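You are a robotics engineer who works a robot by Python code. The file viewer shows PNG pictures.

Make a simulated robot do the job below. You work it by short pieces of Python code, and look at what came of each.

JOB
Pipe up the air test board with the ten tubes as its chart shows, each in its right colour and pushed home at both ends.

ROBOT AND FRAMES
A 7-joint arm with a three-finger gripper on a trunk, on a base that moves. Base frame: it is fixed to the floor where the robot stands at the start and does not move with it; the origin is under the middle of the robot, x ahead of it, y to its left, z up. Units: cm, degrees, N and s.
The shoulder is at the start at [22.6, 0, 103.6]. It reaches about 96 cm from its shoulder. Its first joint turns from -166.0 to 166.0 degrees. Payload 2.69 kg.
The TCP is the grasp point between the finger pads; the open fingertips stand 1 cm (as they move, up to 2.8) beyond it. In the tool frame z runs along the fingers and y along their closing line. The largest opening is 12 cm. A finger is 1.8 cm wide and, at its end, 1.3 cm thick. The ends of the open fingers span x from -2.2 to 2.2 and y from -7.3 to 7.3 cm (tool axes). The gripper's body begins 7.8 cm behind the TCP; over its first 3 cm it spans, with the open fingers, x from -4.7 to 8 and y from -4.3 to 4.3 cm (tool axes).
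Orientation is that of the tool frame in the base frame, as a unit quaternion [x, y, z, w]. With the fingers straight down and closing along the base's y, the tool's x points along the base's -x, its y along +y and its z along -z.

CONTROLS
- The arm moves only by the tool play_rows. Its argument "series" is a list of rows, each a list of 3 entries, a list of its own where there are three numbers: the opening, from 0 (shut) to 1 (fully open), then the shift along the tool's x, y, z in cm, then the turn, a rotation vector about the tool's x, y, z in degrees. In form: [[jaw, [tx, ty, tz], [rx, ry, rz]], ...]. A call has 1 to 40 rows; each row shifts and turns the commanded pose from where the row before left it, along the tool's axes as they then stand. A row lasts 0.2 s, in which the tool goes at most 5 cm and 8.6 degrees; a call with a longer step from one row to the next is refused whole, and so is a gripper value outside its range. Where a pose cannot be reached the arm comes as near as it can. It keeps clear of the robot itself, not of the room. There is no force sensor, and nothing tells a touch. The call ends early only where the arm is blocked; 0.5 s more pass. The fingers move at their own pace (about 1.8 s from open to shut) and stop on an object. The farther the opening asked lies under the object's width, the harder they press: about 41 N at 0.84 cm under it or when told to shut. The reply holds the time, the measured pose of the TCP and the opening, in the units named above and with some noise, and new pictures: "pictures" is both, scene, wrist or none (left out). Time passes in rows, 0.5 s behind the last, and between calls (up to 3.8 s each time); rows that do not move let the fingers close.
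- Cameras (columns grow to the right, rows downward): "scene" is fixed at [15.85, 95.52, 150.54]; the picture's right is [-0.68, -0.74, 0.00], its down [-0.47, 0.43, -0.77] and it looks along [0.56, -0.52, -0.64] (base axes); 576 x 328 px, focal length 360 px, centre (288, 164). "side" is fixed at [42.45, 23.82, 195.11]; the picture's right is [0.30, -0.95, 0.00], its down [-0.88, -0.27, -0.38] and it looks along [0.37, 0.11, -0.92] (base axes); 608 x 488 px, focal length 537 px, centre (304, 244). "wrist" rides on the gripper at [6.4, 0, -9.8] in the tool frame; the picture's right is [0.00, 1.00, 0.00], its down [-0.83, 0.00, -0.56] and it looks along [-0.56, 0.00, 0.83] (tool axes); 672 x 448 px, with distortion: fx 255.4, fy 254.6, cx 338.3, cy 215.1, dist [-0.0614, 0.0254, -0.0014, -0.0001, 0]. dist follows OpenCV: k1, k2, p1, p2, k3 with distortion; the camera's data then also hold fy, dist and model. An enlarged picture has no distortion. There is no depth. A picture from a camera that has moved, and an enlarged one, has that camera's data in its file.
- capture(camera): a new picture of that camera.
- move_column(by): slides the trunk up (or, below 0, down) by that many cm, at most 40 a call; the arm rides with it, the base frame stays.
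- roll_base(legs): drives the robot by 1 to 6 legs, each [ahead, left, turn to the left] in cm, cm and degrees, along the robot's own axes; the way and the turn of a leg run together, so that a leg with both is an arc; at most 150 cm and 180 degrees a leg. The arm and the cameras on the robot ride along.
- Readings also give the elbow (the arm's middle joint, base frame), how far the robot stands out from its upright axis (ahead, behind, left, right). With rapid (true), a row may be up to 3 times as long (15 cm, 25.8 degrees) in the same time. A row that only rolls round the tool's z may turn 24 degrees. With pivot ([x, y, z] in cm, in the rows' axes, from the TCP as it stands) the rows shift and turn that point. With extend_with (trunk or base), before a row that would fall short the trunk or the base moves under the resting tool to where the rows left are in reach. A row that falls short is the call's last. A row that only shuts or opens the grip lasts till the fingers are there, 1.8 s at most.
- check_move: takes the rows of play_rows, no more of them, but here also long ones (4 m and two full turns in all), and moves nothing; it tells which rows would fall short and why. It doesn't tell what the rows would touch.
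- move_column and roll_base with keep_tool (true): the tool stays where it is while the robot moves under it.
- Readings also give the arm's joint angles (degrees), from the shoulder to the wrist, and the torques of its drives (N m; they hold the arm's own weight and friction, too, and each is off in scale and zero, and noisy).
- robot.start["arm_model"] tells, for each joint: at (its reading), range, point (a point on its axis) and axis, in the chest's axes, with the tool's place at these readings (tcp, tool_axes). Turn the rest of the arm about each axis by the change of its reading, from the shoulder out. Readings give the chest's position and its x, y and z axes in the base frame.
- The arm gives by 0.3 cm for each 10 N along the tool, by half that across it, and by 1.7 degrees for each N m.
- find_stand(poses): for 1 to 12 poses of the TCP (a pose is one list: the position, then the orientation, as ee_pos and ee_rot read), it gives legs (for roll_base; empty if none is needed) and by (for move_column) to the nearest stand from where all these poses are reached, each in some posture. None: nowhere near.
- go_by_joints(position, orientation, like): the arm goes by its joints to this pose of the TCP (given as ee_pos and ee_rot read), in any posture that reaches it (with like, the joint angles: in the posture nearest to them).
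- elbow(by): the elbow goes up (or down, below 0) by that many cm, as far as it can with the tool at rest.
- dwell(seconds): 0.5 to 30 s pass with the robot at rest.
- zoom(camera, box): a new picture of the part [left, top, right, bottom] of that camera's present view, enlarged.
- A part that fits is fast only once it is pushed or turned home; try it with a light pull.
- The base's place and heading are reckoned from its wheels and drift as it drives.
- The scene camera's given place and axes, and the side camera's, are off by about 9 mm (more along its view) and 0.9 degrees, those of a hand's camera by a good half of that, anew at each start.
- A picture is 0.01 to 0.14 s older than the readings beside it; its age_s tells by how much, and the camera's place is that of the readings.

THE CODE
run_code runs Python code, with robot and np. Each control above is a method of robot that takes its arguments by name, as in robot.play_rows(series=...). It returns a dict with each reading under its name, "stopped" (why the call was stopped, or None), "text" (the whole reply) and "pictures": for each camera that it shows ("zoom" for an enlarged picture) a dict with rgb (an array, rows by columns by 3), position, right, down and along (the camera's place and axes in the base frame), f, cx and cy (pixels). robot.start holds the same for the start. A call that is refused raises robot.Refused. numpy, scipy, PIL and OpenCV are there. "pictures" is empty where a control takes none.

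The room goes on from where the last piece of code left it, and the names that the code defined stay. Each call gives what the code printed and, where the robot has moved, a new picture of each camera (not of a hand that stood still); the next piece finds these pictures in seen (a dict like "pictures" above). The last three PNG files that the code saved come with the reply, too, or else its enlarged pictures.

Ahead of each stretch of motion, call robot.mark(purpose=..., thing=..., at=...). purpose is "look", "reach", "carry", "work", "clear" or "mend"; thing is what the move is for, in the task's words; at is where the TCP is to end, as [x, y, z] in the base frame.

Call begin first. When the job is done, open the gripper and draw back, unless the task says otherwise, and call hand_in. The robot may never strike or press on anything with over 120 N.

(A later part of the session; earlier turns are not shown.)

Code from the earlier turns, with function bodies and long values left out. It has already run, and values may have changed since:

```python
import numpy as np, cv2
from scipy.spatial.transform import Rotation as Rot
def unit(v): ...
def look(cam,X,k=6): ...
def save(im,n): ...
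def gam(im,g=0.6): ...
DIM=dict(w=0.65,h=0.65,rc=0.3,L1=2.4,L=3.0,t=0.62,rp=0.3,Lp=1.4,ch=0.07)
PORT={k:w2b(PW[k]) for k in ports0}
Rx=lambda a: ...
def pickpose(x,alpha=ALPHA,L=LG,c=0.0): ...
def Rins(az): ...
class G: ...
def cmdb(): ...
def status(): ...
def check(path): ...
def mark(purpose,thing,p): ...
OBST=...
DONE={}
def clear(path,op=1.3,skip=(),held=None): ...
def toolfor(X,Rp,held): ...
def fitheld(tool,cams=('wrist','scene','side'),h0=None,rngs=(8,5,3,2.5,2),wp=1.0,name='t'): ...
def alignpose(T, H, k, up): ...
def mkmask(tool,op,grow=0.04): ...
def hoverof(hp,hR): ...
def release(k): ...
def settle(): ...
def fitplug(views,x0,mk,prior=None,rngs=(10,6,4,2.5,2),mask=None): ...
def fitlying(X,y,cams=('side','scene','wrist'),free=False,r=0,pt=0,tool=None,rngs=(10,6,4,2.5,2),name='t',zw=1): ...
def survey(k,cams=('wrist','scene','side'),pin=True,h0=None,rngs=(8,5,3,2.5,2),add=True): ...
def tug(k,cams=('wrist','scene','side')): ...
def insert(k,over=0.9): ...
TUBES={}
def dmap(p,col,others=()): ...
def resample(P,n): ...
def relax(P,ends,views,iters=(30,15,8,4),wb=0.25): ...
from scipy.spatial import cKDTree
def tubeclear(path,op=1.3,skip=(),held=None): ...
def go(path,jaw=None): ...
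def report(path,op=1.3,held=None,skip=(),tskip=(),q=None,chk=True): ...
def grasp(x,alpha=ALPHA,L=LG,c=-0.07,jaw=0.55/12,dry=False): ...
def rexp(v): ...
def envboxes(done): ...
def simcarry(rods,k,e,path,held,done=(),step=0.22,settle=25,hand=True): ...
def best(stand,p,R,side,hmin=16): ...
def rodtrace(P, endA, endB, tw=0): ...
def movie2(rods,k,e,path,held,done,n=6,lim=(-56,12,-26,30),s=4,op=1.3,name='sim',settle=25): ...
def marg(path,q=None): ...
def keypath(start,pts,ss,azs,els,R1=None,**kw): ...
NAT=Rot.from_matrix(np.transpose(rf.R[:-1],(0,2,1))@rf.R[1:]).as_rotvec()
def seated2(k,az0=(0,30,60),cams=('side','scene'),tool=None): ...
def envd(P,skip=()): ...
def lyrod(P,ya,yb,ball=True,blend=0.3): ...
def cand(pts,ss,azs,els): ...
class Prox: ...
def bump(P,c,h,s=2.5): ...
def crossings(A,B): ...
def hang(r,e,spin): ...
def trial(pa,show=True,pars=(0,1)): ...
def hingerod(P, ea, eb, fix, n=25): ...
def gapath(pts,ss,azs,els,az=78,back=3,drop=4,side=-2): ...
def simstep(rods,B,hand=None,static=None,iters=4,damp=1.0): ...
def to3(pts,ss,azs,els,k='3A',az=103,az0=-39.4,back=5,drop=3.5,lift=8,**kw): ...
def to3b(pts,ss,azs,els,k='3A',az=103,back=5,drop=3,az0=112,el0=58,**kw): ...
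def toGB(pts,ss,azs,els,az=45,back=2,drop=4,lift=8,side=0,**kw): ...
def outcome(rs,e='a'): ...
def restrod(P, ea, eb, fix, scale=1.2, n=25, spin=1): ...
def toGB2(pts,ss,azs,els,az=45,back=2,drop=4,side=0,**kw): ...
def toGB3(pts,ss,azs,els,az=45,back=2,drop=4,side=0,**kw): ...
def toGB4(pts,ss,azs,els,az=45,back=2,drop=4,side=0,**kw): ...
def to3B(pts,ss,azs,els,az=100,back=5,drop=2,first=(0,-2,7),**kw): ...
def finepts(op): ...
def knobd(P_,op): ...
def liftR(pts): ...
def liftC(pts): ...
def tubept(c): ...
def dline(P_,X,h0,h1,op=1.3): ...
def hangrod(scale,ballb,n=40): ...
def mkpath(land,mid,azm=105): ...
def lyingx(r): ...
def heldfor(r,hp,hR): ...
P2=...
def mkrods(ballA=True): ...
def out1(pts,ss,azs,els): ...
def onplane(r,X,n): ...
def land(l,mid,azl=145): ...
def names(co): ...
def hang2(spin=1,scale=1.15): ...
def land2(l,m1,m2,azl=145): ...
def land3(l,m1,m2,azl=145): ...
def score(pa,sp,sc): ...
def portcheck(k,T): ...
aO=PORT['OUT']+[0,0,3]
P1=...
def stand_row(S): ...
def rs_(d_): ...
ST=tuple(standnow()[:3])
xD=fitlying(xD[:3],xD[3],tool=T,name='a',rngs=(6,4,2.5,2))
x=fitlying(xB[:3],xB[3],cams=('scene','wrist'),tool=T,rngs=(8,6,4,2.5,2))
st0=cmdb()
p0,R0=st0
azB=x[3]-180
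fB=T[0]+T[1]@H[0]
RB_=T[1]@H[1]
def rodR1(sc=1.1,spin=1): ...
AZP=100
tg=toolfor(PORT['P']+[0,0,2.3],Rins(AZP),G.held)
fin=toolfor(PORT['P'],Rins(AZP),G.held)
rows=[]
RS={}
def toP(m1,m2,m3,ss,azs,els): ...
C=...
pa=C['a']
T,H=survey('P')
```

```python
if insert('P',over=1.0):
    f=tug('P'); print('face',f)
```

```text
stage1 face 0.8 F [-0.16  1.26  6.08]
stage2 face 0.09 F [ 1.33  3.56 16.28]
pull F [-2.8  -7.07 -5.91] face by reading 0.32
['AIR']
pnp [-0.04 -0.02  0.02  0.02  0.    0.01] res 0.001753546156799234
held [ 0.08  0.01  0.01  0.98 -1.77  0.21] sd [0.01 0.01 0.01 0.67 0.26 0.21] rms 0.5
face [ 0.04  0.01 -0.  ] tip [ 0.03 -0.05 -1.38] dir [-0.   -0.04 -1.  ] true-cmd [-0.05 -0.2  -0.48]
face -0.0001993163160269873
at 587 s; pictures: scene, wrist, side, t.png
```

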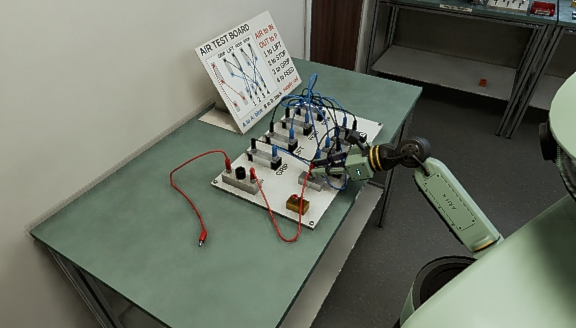

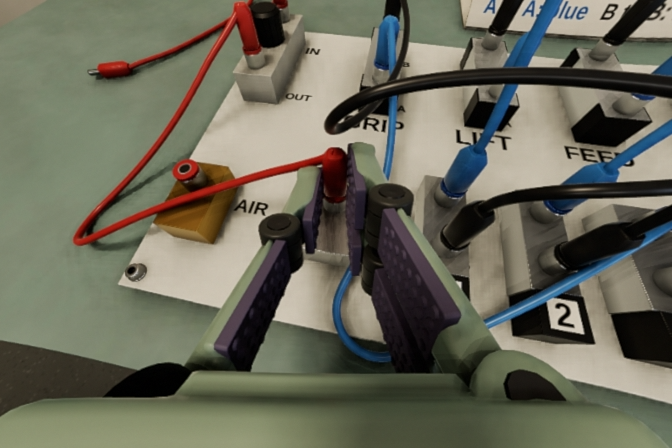

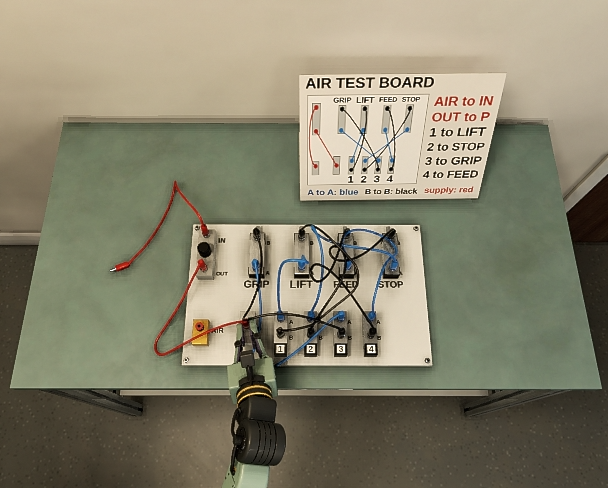

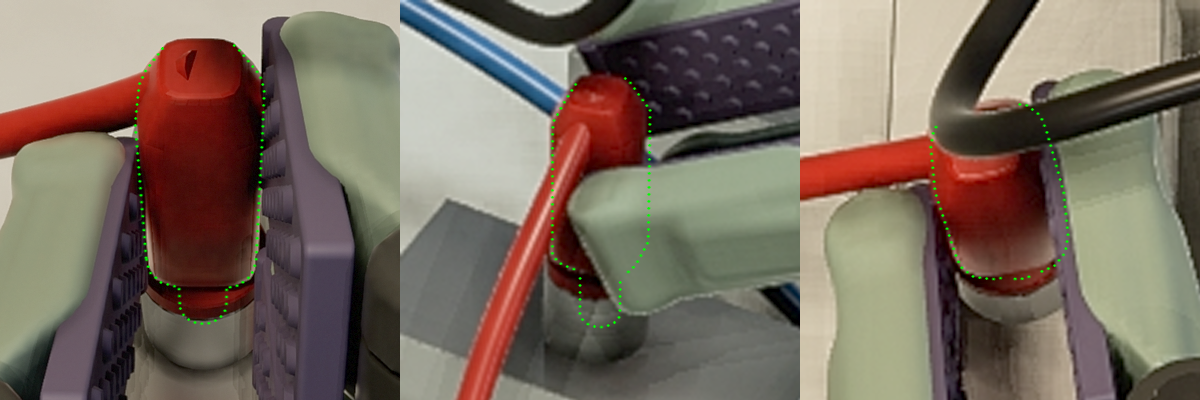

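```python
DONE['P']='R1'; release('P'); status()
vs2=look('side',np.array([-24,-6,4.]),3.2); vc2=look('scene',np.array([-24,-8,4.]),3.2); aP=PORT['P']+[0,0,3]
P0=resample(np.array([aO,(-27,-4,5),(-31,-12,1),(-30.5,-14.5,.5),(-27,-13.5,1.5),(-21,-10.3,4.3),aP]),36)
P1,c_=relax(P0,((aO,unit(P0[1]-aO)),(aP,unit(P0[-2]-aP))),[(p,dmap(p,'R',[P2])) for p in (vs2,vc2)],iters=(12,8,5,3)); print(c_); print(P1[::2].round(1).tolist()); TUBES['R1']=P1.copy()
AL,LL=28,1.95; st0=cmdb(); p0,R0=st0; xD[2]=.65; xD[4:]=0; hp,hR=pickpose(xD,AL,LL); hov=(hoverof(hp,hR),hR); azD=xD[3]+180
pa=keypath(st0,[p0-R0[:,2]*3+[0,0,.3],p0-R0[:,2]*6+[0,0,2],(-19,-15,20),(-35,0,17),hov[0]+[1,0,3.5],hov[0]],[0,.1,.5,.9,1],[AZP,AZP,62,azD,azD],[28,28,80,117,118],R1=hR)
report(pa,2.7,skip=('P',)); marg(pa)
```

```text
t 588.0 tcp [-11.93 -10.96   8.06] err [-0.07 -0.01 -0.14] [-0.14  0.14  0.16] open 2.7 q [ 94.  57. -70. 113. -85.  64. -31.] tau [ 0.6  12.31  6.62  4.09  0.92 -1.6  -0.23] stop None
1.8926480035081372
[[-22.2, 4.0, 8.9], [-23.4, 2.1, 7.8], [-24.7, 0.3, 6.4], [-25.9, -1.4, 5.1], [-27.1, -3.2, 3.9], [-28.4, -5.1, 2.8], [-29.8, -6.9, 1.8], [-31.3, -8.7, 0.8], [-32.1, -11.0, 0.3], [-31.1, -13.2, 0.6], [-29.0, -13.6, 1.6], [-26.9, -12.6, 2.6], [-24.9, -11.3, 3.5], [-22.8, -10.3, 4.4], [-20.6, -9.4, 5.3], [-18.4, -8.6, 6.2], [-16.0, -8.4, 7.0], [-13.7, -8.7, 7.7]]
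rows 25 every row is in reach
 env 1.5pb 2.5 3.8 6.1 8.1 9.7 10.4 10.4 10.4 10.4 10.2 10.2 10.2 10.2 10.3 10.1 9.9 9.9 10.2 10.6 9.2 7.2 4.9 3.2 2.7
 tubes 0.1R1 0.9K4 1.7K4 3.2 4.3 5.3 6.1 6.9 7.8 8.6 9.5 10.0 10.3 10.5 9.7 9.1 8.7 8.4 8.4 8.8 8.2 6.3 4.4 2.6 2.1
 arm to tubes 12.1 env (13.1, 'OUT') margin 12.0 q end [ 29.  95. -89.  74. -58.  96.  85.] elbow 25
 arm to tubes 11.9 env (11.0, 'AIR') margin 0.0 q end [ 27.  82. -71.  74. -75. 108.  90.] elbow 18
    [66. 17. 58. 20. 76. 12. 86.] end [ 29.  95. -89.  74. -58.  96.  85.] [88. 25.] lowest elbow 3
    [67. 30. 76. 20. 64.  0. 80.] end [ 27.  82. -71.  74. -75. 108.  90.] [111.  18.] lowest elbow 3
at 588 s; pictures: scene, wrist, side, 2311_zoom.png, 2312_zoom.png
```

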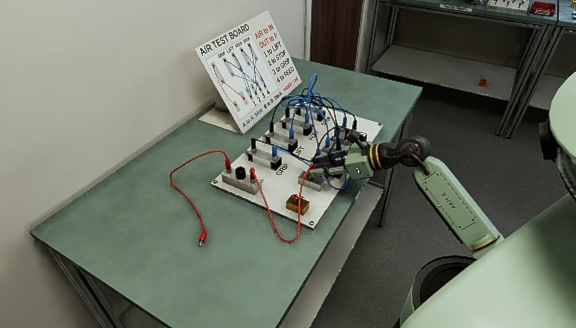

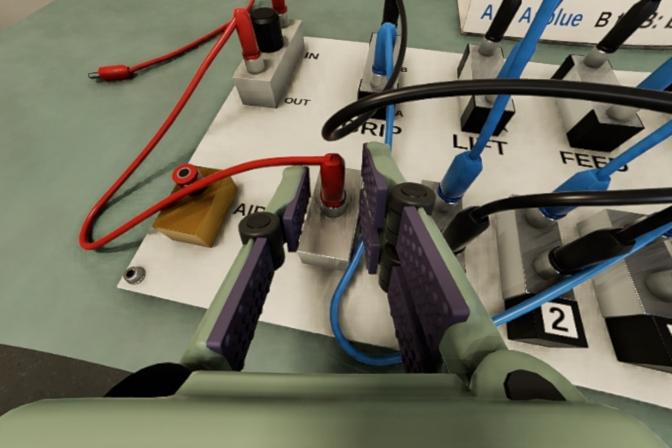

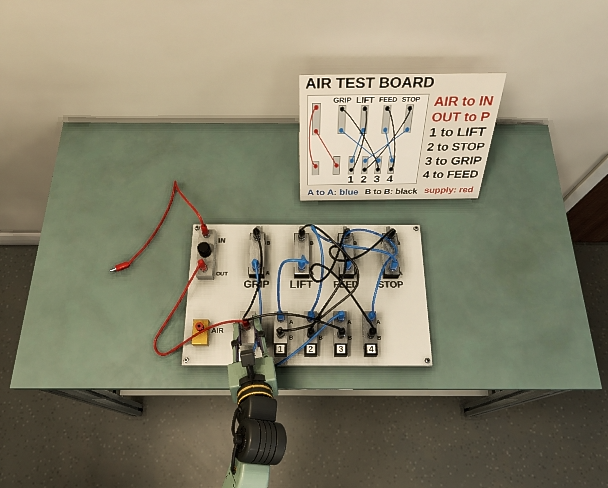

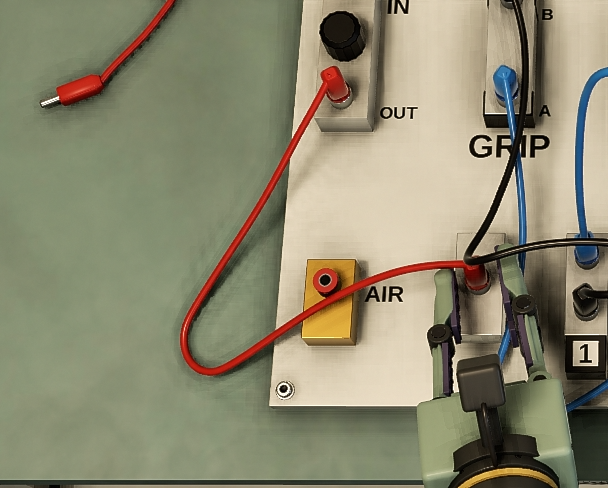

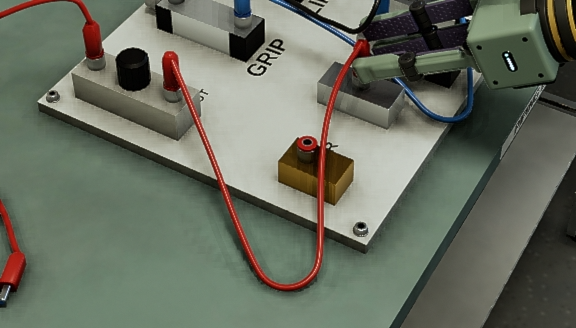

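```python
G.thing='red tube (AIR to IN)'; mark('reach',G.thing,hp); go(pa)
T=settle(); x=fitlying(xD[:3],xD[3],cams=('side','scene','wrist'),tool=T,free=True,rngs=(8,6,4,2.5,2))
_=seated2('P')
save(np.hstack([gam(look('side',np.array([-20,-8,4.]),5)['rgb'],.85),cv2.copyMakeBorder(gam(look('scene',np.array([-20,-8,5.]),5)['rgb'],.8),0,160,0,0,0)]),'c')
```

```text
t 593.4 tcp [-39.44   6.47   6.1 ] err [ 0.16  0.01 -0.08] [-0.35 -0.13  0.  ] open 2.7 q [ 29.  97. -91.  73. -55.  94.  84.] tau [-0.02 19.22  7.73  0.51  1.04  0.23 -0.16] stop None
swivel, elbow h [85. 26.]
plug [ -42.34    5.37    0.65 -156.83   -1.72   -3.38] hand off [0.   0.07 0.02] sd [0.01 0.01 0.02 0.11 0.29 0.68] rms 0.42
P face -0.05 az 17 tilt [-2.6 -0.2] rms 0.46
at 593 s; pictures: scene, wrist, side, t.png, c.png
```

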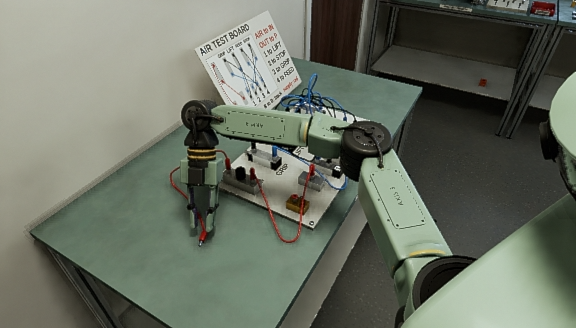

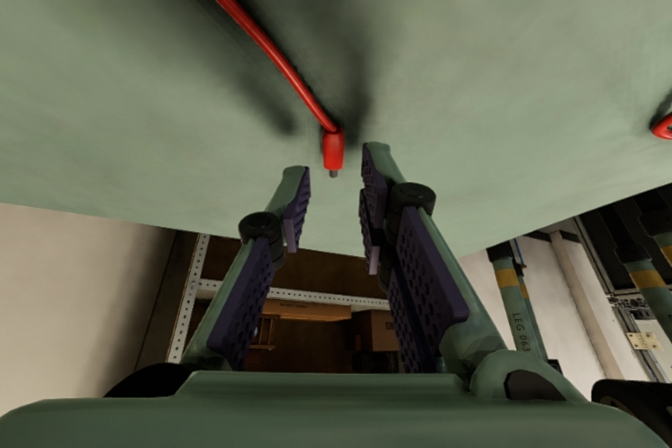

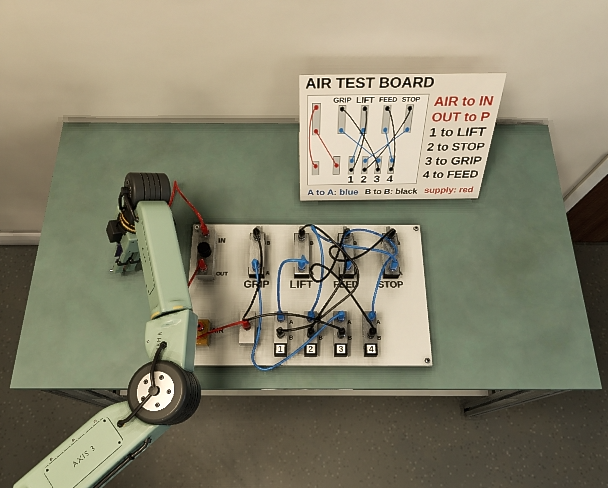

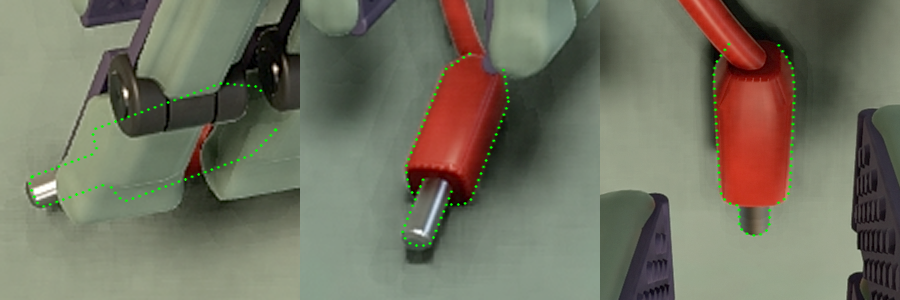

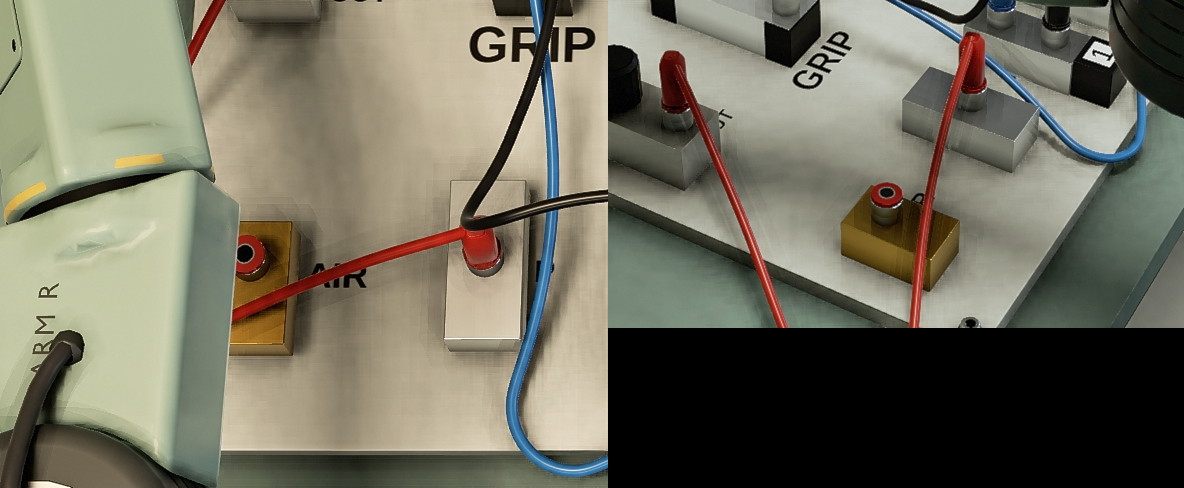

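```python
x[4:]=0; x[2]=.65; xD=x.copy()
grasp(x,AL,LL,c=-0.03)
T=settle(); H=fitheld(T,('wrist','scene'),None,(8,5,3,2.5,2))
```

```text
t 595.8 tcp [-40.35   6.28   3.76] err [-0.02 -0.04  0.01] [-0.05 -0.07  0.12] open 1.31 q [ 30.  95. -92.  76. -57.  91.  85.] tau [ 0.14 18.79  7.75  0.42  1.05  0.33 -0.15] stop None
held [-0.22 -0.02  0.03 -0.07 -1.13  1.5 ] sd [0.01 0.   0.01 0.59 0.22 0.09] rms 0.46
at 596 s; pictures: scene, wrist, side, g.png, t.png
```

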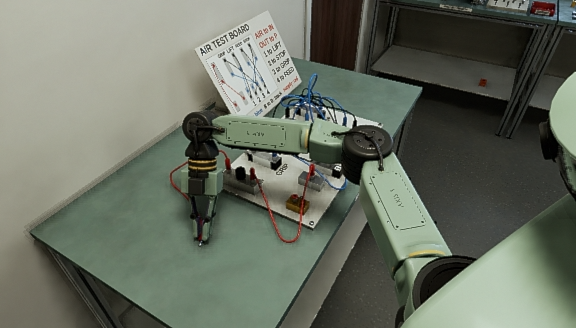

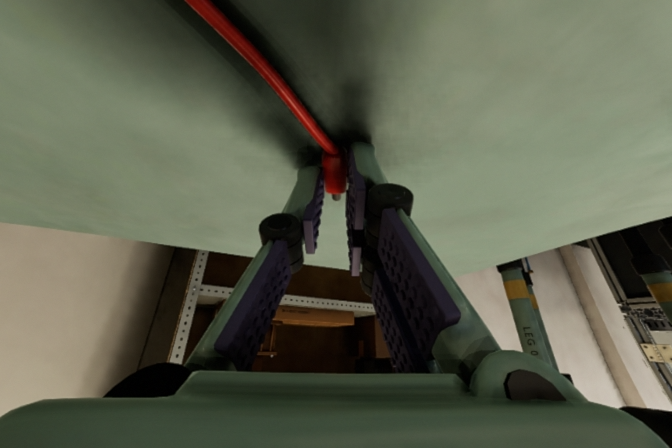

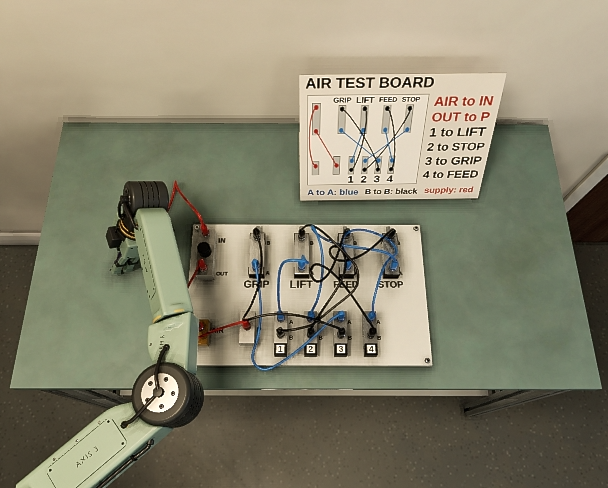

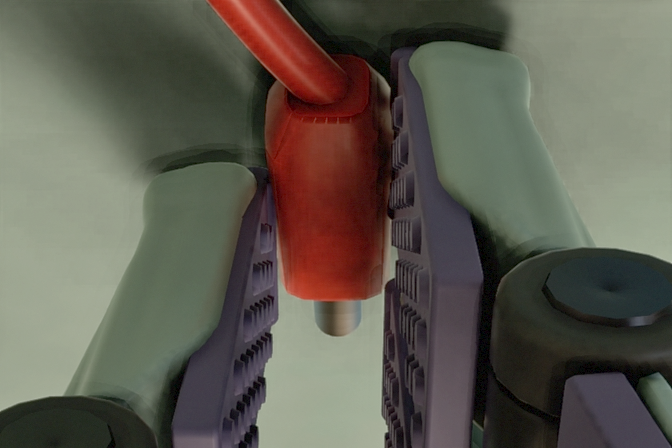

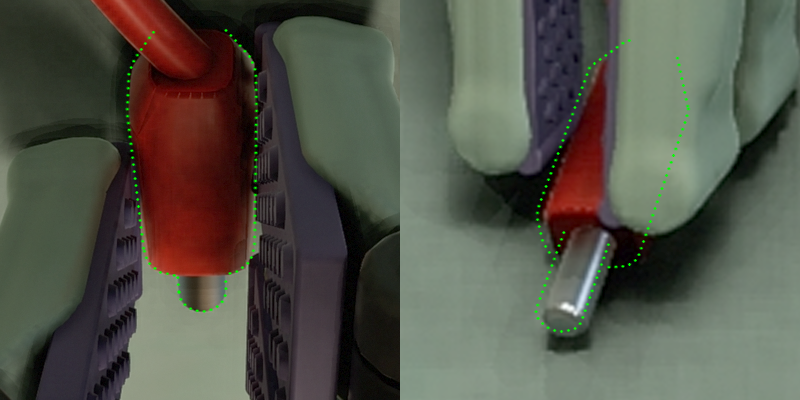

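```python
G.held=H
vs2=look('side',np.array([-20,-8,4.]),3.2); vc2=look('scene',np.array([-24,-8,4.]),3.2)
P0=P1.copy(); P0[20:-1,1]-=np.sin(np.linspace(0,np.pi,len(P0[20:-1])))*1.2
P1,c_=relax(P0,((aO,unit(P0[1]-aO)),(aP,unit(P0[-2]-aP))),[(p,dmap(p,'R',[P2])) for p in (vs2,vc2)],iters=(12,8,5,3)); print(c_); print(P1[18::2].round(1).tolist()); TUBES['R1']=P1.copy()
for az in (90,100,110,120,130):
    P_=toolfor(PORT['AIR'],Rins(az),G.held); print(az,best(ST,*P_,1),clear([P_],1.3,('AIR',)),tubeclear([P_],1.3,('R2',)),tubeclear([P_],2.7,('R2',)))
st0=cmdb(); p0,R0=st0; azD=xD[3]+180
fD=T[0]+T[1]@H[0]; RD_=T[1]@H[1]
def rodR2(sc=1.0,spin=1,ballc=False):
    Pq=P2.copy(); Pq[:,2]=np.maximum(Pq[:,2],.3); ec=(PORT['IN'],Rins(115))
    r,_=rodtrace(Pq,ec,(fD,RD_),0); R=r.R.copy(); nat=NAT*sc; ref=nat[11]/np.linalg.norm(nat[11])
    for i in range(1,len(R)-1):
        x_=R[i-1][:,0]; t=R[i][:,0]; a_=np.cross(x_,t); R[i]=rexp(a_/(np.linalg.norm(a_)+1e-9)*np.arccos(np.clip(x_@t,-1,1)))@R[i-1]
    cur=Rot.from_matrix(np.transpose(R[:-1],(0,2,1))@R[1:]).as_rotvec(); m=cur[10:13].sum(0); an=np.arctan2(m[2],m[1])-np.arctan2(ref[2],ref[1])
    R[-1]=RD_; r.R=R; r.rest=Rot.from_rotvec(nat@Rx(np.degrees(an)).T).as_matrix(); r.rest[-1]=R[-2].T@R[-1]; r.ball=(ballc,True); r.spin=spin; r.fix={'a':ec,'b':(fD,RD_)}
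    for i in range(20): simstep([r],envboxes(DONE))
    return r
print('off',cKDTree(resample(P2,200)).query(rodR2().nodes()[1:-1])[0].round(1))
AZA=106; tg=toolfor(PORT['AIR']+[0,0,2.3],Rins(AZA),G.held); fin=toolfor(PORT['AIR'],Rins(AZA),G.held)
def toA(m1,m2,m3,ss,azs,els): return keypath(st0,[p0+[0,0,6],m1,m2,tg[0]+m3,tg[0]],ss,azs,els,R1=tg[1],vmax=3.0)
C={'a':toA((-38,0,14),(-31,-10,15),[-2,-1,2.5],[0,.14,.55,.92,1],[azD,azD+2,68,AZA,AZA],[118,115,70,29,28]),
   'b':toA((-41,-2,13),(-34,-14,14),[-2,-2,2.5],[0,.14,.55,.92,1],[azD,azD+2,68,AZA,AZA],[118,115,75,29,28])}
rows=[]
for k,pa in C.items():
    print(k); report(pa,1.3,held=G.held,tskip=('R2',)); marg(pa)
    for sp in (1,0):
        r=rodR2(1.0,sp); rows.append(movie2([r],0,'b',pa+[fin],G.held,list(DONE),n=6,lim=(-52,0,-20,30),s=3,name=None,settle=25)); print('   ',r.nodes()[::3].round(1).tolist())
save(np.vstack(rows),'sim')
```

```text
5.970679843323037
[[-30.5, -13.1, 0.2], [-28.0, -13.3, 0.2], [-25.7, -12.3, 0.5], [-23.7, -11.2, 1.3], [-21.9, -10.5, 2.9], [-20.3, -10.1, 4.9], [-18.4, -9.7, 6.4], [-16.1, -9.2, 7.2], [-13.7, -8.7, 7.8]]
90 9 [(0.35, 'airb')] [(0.0, 'R1')] [(-0.1, 'R1')]
100 16 [(0.36, 'airb')] [(-0.0, 'R1')] [(-0.1, 'R1')]
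110 23 [(0.36, 'airb')] [(-0.2, 'R1')] [(-0.1, 'R1')]
120 26 [(0.36, 'airb')] [(-0.2, 'R1')] [(-0.2, 'R1')]
130 25 [(0.37, 'airb')] [(-0.1, 'R1')] [(-0.1, 'R1')]
off [0.  0.5 0.6 1.3 2.  2.6 3.1 3.4 3.8 4.1 4.2 3.7 3.3 3.9 4.5 4.  3.3 2.7 2.2 1.7 1.  0.3 0.3]
a
rows 24 every row is in reach
 env 0.7table 2.1 4.3 6.3 7.4 8.2 8.6 8.8 9.1 9.2 9.4 9.5 9.6 9.7 9.0 8.1 7.3 6.5 5.6 4.8 3.7 2.2 1.3AIR 0.9AIR
 tubes 8.3 8.6 9.1 10.0 11.2 11.2 10.6 10.1 9.8 9.5 9.3 9.2 9.1 8.9 8.7 8.5 8.5 8.4 7.4 6.3 4.7 2.6 1.2R1 0.8R1
 arm to tubes 10.7 env (12.0, 'OUT') margin 7.0 q end [101.  69. -81. 127. -77.  51. -26.] elbow 9
 arm to tubes 10.7 env (12.0, 'OUT') margin 7.0 q end [102.  86. -91. 127. -61.  35. -35.] elbow 19
    [63. 14. 55.  7. 68. 20. 86.] end [101.  69. -81. 127. -77.  51. -26.] [113.   9.] lowest elbow 9
    [61. 25. 55.  7. 68. 12. 84.] end [102.  86. -91. 127. -61.  35. -35.] [93. 19.] lowest elbow 19
    [[-22.2, 12.0, 5.8], [-24.0, 10.7, 12.1], [-28.6, 7.3, 13.6], [-33.8, 4.5, 12.6], [-37.9, 4.1, 9.0], [-33.1, 2.9, 6.9], [-28.4, -0.9, 7.2], [-24.6, -5.5, 7.7], [-22.2, -8.7, 5.2]]
    [[-22.2, 12.0, 5.8], [-24.1, 10.6, 12.0], [-28.7, 7.3, 13.5], [-33.9, 4.4, 12.6], [-38.1, 4.1, 9.3], [-33.4, 2.7, 7.0], [-28.9, -1.3, 7.2], [-25.0, -5.8, 7.8], [-22.2, -8.7, 5.2]]
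b
rows 25 every row is in reach
 env 0.7table 2.1 4.2 6.2 7.2 7.8 8.1 8.3 8.4 8.5 8.6 8.7 8.7 8.8 8.8 8.8 8.7 7.8 6.9 6.1 5.0 3.7 2.1 1.2AIR 0.9AIR
 tubes 8.3 8.6 9.1 10.0 11.2 11.9 11.4 11.0 10.6 10.3 10.1 10.0 9.9 9.6 9.4 9.3 9.3 9.2 8.6 7.5 6.2 4.5 2.4 1.1R1 0.8R1
 arm to tubes 10.7 env (12.0, 'OUT') margin 3.0 q end [101.  66. -80. 127. -79.  54. -25.] elbow 8
 arm to tubes 10.7 env (12.0, 'OUT') margin 3.0 q end [102.  85. -90. 127. -62.  35. -35.] elbow 19
    [62. 15. 55.  3. 70. 21. 85.] end [101.  66. -80. 127. -79.  54. -25.] [116.   8.] lowest elbow 8
    [59. 26. 55.  3. 71. 13. 83.] end [102.  85. -90. 127. -62.  35. -35.] [94. 19.] lowest elbow 19
    [[-22.2, 12.0, 5.8], [-24.0, 10.7, 12.1], [-28.6, 7.3, 13.6], [-33.8, 4.5, 12.6], [-37.9, 4.1, 9.1], [-33.1, 2.8, 7.0], [-28.5, -0.9, 7.2], [-24.6, -5.5, 7.7], [-22.2, -8.7, 5.2]]
    [[-22.2, 12.0, 5.8], [-24.0, 10.7, 12.1], [-28.7, 7.4, 13.6], [-33.8, 4.5, 12.7], [-38.0, 4.1, 9.3], [-33.3, 2.7, 7.1], [-28.7, -1.1, 7.2], [-24.8, -5.6, 7.8], [-22.2, -8.7, 5.2]]
at 596 s; pictures: scene, wrist, side, sim.png
```

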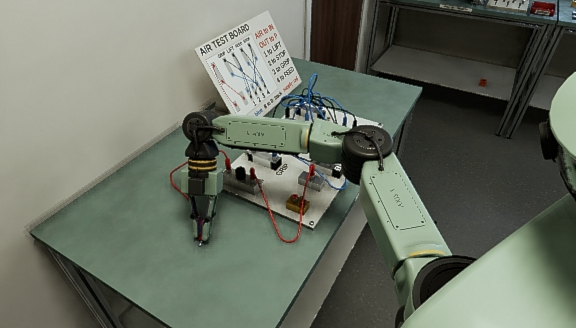

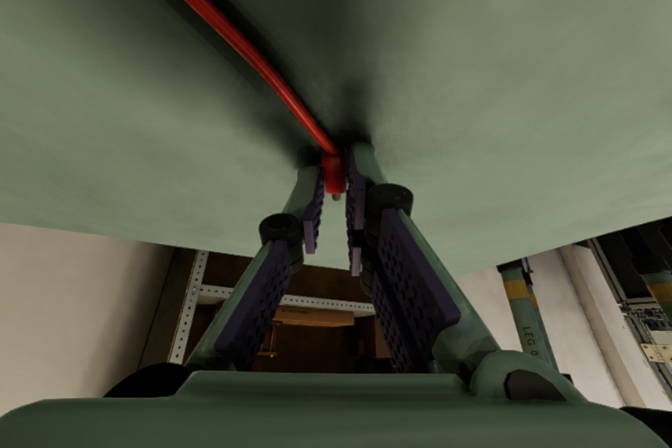

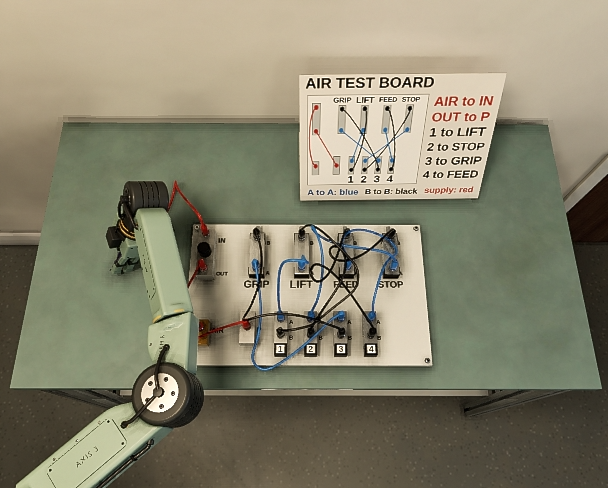

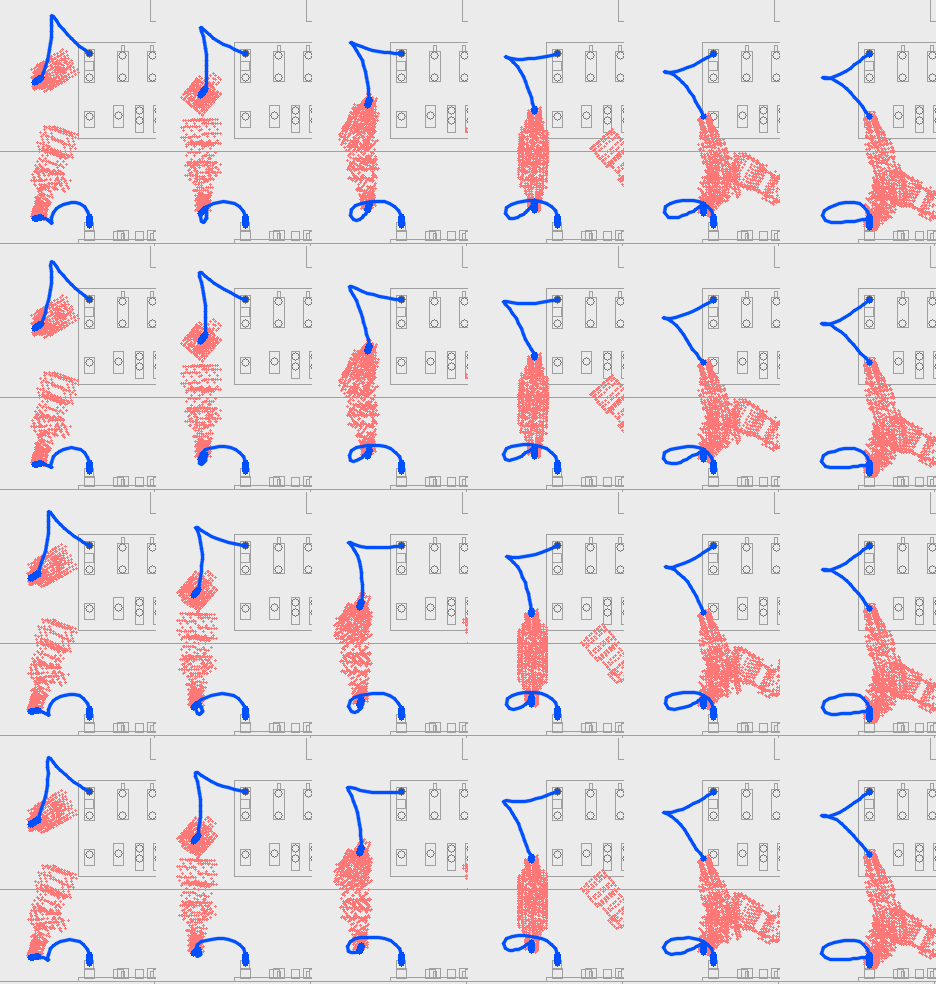

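```python
AZA=122; tg=toolfor(PORT['AIR']+[0,0,2.3],Rins(AZA),G.held); fin=toolfor(PORT['AIR'],Rins(AZA),G.held)
Qf=finepts(1.3)@fin[1].T+fin[0]; print('lowest finger points',Qf[np.argsort(Qf[:,2])[:4]].round(2).tolist())
pa=toA((-38,0,14),(-30,-9,15),[-1.5,-1,2.8],[0,.14,.55,.93,1],[azD,azD+2,80,AZA,AZA],[118,115,76,29,28])
report(pa,1.3,held=G.held,tskip=('R2',)); marg(pa)
r=rodR2(1.0,1); simcarry([r],0,'b',pa+[fin],G.held,list(DONE)); print(r.nodes()[::3].round(1).tolist())
assert 'every row' in check(pa)
mark('carry',G.thing,tg[0]); go(pa)
T,H=survey('AIR')
portcheck('AIR',T)
save(np.hstack([gam(look('side',np.array([-24,-2,4.]),3.4)['rgb'],.85),cv2.copyMakeBorder(gam(look('scene',np.array([-22,-7,5.]),5)['rgb'],.8),0,160,0,0,0)]),'c')
```

```text
lowest finger points [[-19.9, -8.87, 4.14], [-19.9, -8.87, 4.14], [-20.01, -8.94, 4.15], [-20.13, -9.01, 4.15]]
rows 25 every row is in reach
 env 0.7table 2.2 4.3 6.4 7.5 8.2 8.7 8.9 9.2 9.3 9.5 9.6 9.7 9.7 8.7 7.9 7.2 6.5 5.8 5.2 4.6 3.9 2.4 1.3AIR 0.9AIR
 tubes 8.3 8.6 9.1 10.0 11.2 11.2 10.6 10.1 9.7 9.4 9.1 8.9 8.7 8.6 8.4 8.3 8.2 8.2 7.8 6.9 5.9 4.5 2.6 1.2R1 0.8R1
 arm to tubes 10.7 env (12.0, 'OUT') margin 16.0 q end [ 92.  62. -73. 114. -66.  69. -44.] elbow 6
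 arm to tubes 10.7 env (12.0, 'OUT') margin 11.0 q end [ 96.  85. -89. 114. -43.  50. -59.] elbow 19
    [72. 16. 55. 17. 79. 18. 86.] end [ 92.  62. -73. 114. -66.  69. -44.] [122.   6.] lowest elbow 6
    [68. 25. 55. 17. 78. 11. 85.] end [ 96.  85. -89. 114. -43.  50. -59.] [95. 19.] lowest elbow 19
[[-22.2, 12.0, 5.8], [-24.0, 10.7, 12.1], [-28.6, 7.3, 13.6], [-33.8, 4.5, 12.6], [-37.9, 4.1, 9.1], [-33.1, 2.8, 7.0], [-28.5, -0.9, 7.2], [-24.6, -5.5, 7.7], [-22.2, -8.7, 5.2]]
t 601.1 tcp [-20.5  -11.02   9.57] err [ 0.14  0.07 -0.17] [ 0.03  0.05 -0.16] open 1.31 q [ 90.  59. -70. 114. -69.  73. -42.] tau [ 0.85 12.37  6.88  3.8   1.33 -1.28 -0.13] stop None
swivel, elbow h [127.   4.]
[]
held [ 0.1  -0.02  0.    0.12  0.96 -0.  ] sd [0.01 0.   0.01 0.55 0.17 0.1 ] rms 0.53
face [0.21 0.04 1.98] tip [0.19 0.06 0.6 ] dir [-0.01  0.01 -1.  ] true-cmd [ 0.21  0.06 -0.22]
at 601 s; pictures: scene, wrist, side, t.png, a.png, c.png
```

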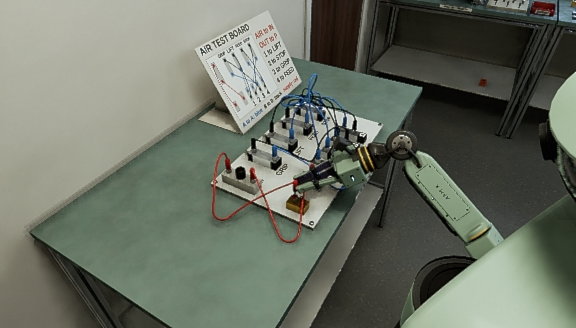

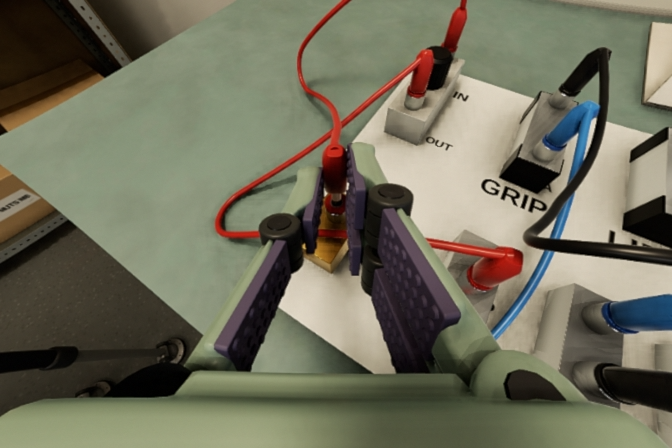

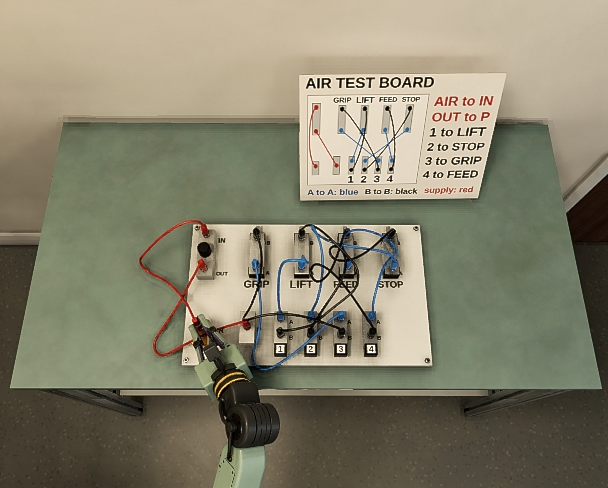

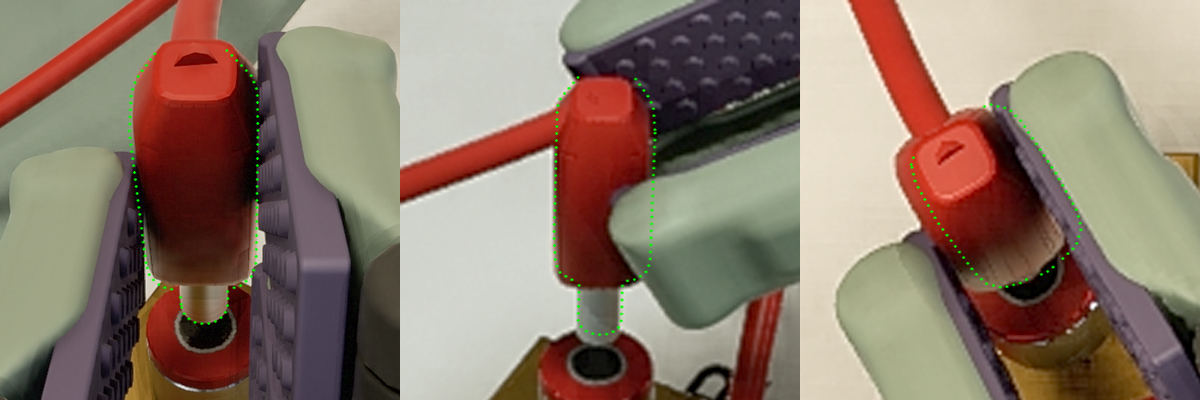

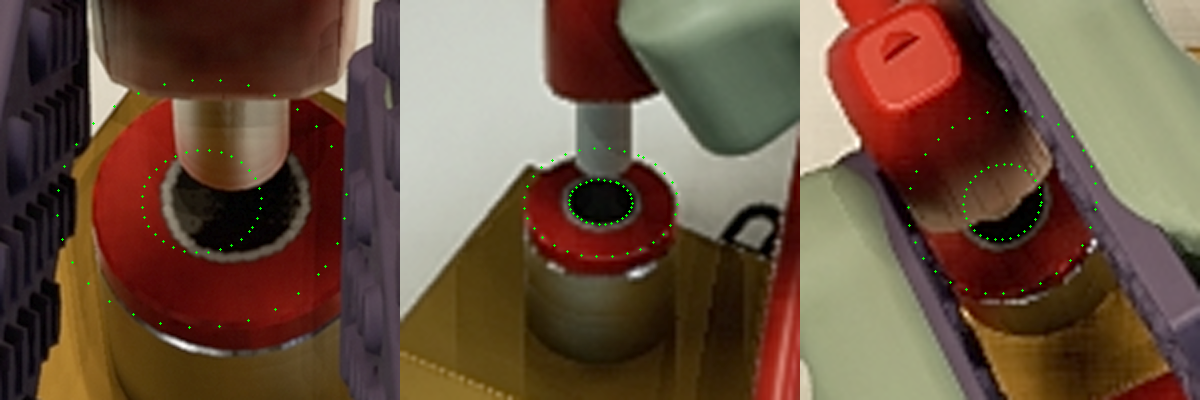

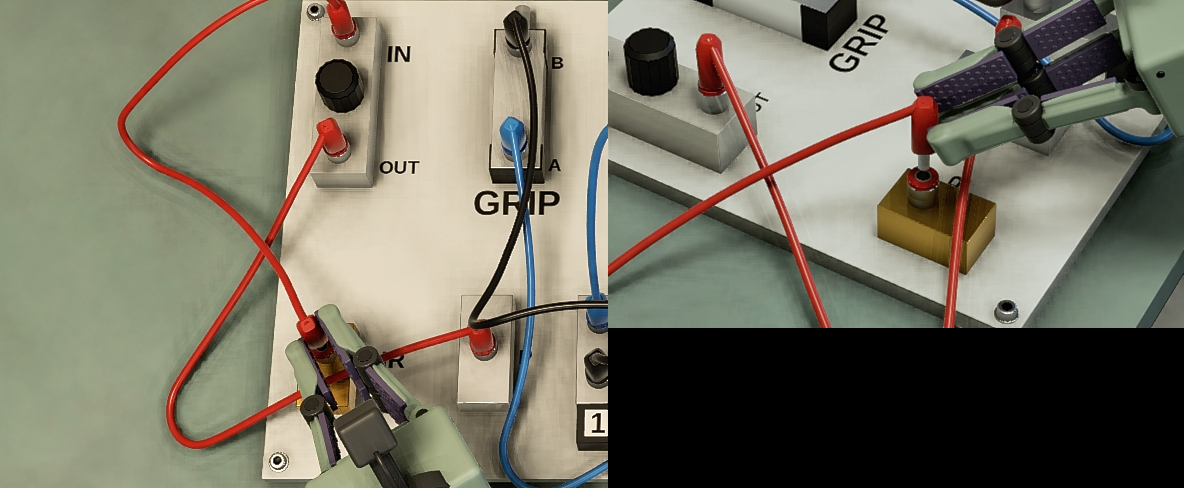

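```python
T0=T; Hw=fitheld(T0,('wrist',),None,(8,5,3,2.5,2))
Xw=T0[0]+T0[1]@Hw[0]; Rw=T0[1]@Hw[1]; cc=Xw-Rw[:,0]*.8; V_=[look(k,cc) for k in ('scene','side')]; G.usepin=True
dx=fitplug(V_,-0.18*T0[1][:,1],lambda x_:(Xw+x_,Rw,DIM),rngs=(6,4,2.5,2),mask=mkmask((T0[0]-0.18*T0[1][:,1],T0[1]),G.last['opening']))
print('shift',dx,'in tool',T0[1].T@dx,'rms',fitplug.rms)
T=(T0[0]+dx,T0[1]); H=fitheld(T,('wrist','scene','side'),None,(5,3,2.5,2)); G.T=T; G.H=H
X=T[0]+T[1]@H[0]; dv=T[1]@H[1][:,0]; print('face',X-PORT['AIR'],'tip',X+dv*1.38-PORT['AIR'],dv); portcheck('AIR',T)
```

```text
held [ 0.25 -0.02 -0.12 -0.   -1.32 -0.31] sd [0.04 0.   0.02 0.65 0.33 0.1 ] rms 0.39
shift [-0.14 -0.27  0.22] in tool [ 0.12 -0.27 -0.23] rms 0.6136067182200368
held [ 0.24 -0.01 -0.12  0.31 -0.69 -0.32] sd [0.01 0.   0.01 0.59 0.18 0.11] rms 0.52
face [-0.   -0.12  2.07] tip [-0.   -0.14  0.69] [ 0.   -0.02 -1.  ]
at 601 s; pictures: t.png, a.png
```

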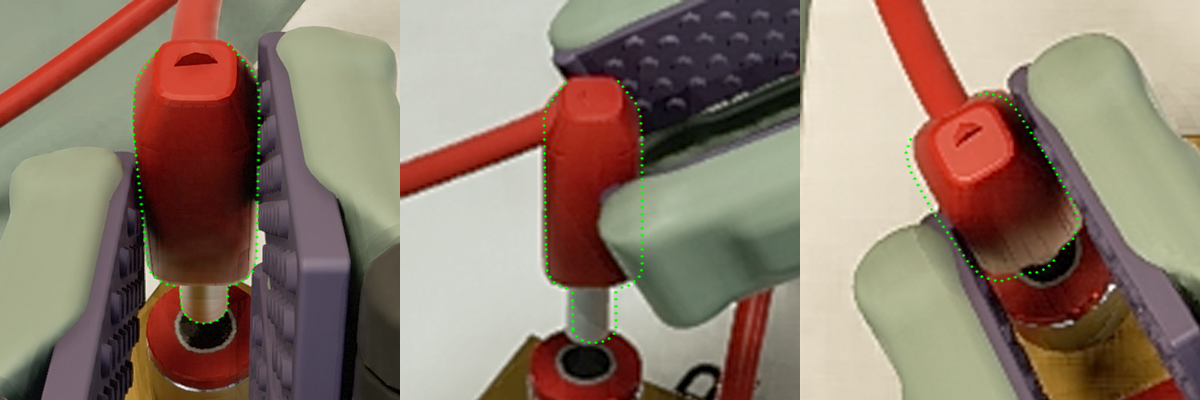

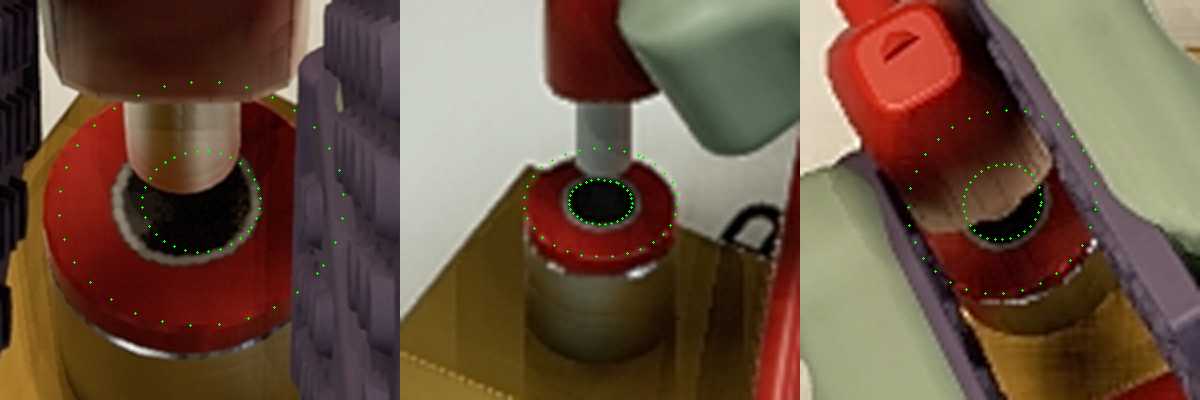

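```python
T=(T0[0]+dx+0.085*T0[1][:,1],T0[1]); H=fitheld(T,('wrist','scene','side'),None,(5,3,2.5,2)); G.T=T; G.H=H
X=T[0]+T[1]@H[0]; dv=T[1]@H[1][:,0]; print('face',X-PORT['AIR'],'tip',X+dv*1.38-PORT['AIR'],dv); portcheck('AIR',T)
al=alignpose(T,H,'AIR',0); print(clear([al],1.3,('AIR',)))
```

```text
held [ 0.27 -0.01 -0.13  0.49 -0.27 -0.21] sd [0.01 0.   0.01 0.58 0.19 0.11] rms 0.5
face [ 0.06 -0.06  2.03] tip [ 0.06 -0.08  0.65] [-0.   -0.01 -1.  ]
[(0.63, 'airb')]
at 601 s; pictures: t.png, a.png
```

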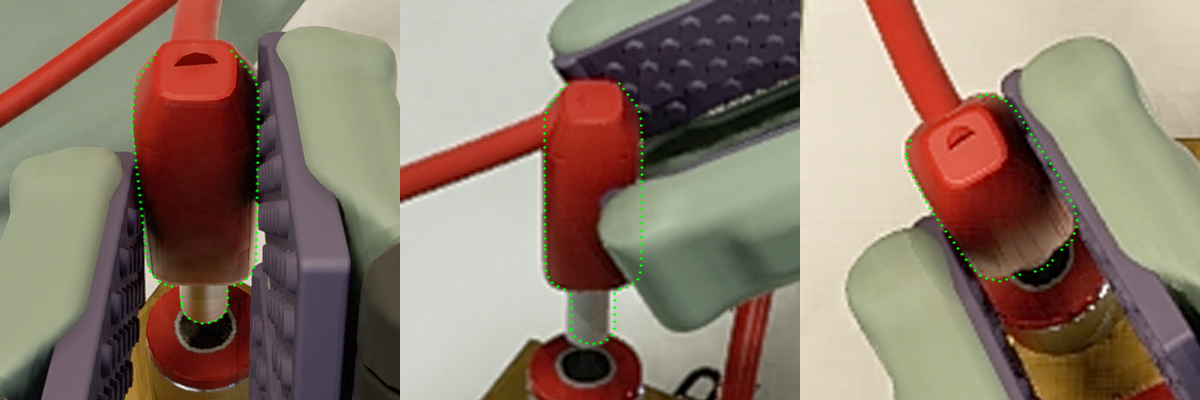

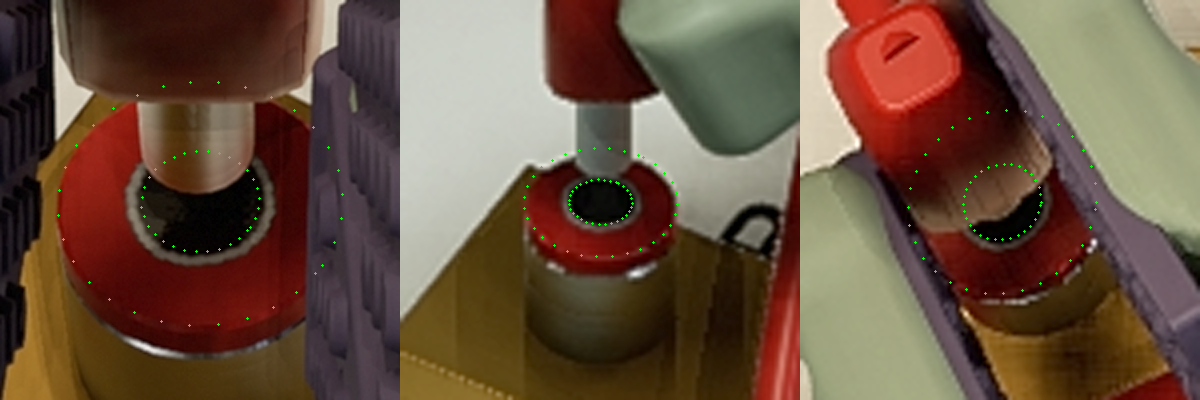

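```python
if insert('AIR',over=1.0):
    f=tug('AIR'); print('face',f); _=seated2('AIR',az0=(122,))
```

```text
stage1 face 0.46 F [ 0.93 -1.02  8.68]
stage2 face -0.19 F [ 1.6   3.26 21.62]
pull F [-0.13 -4.24 -6.46] face by reading -0.17
[]
held [-0.2  -0.03  0.13  0.2  -2.69 -0.65] sd [0.01 0.01 0.01 0.59 0.28 0.17] rms 0.53
face [ 0.06 -0.08 -0.11] tip [ 0.08 -0.16 -1.49] dir [ 0.02 -0.06 -1.  ] true-cmd [ 0.17 -0.09 -0.58]
face -0.11440946147542341
AIR face 0.01 az 31 tilt [ 0.3 -1.5] rms 0.46
at 606 s; pictures: scene, wrist, side, t.png
```

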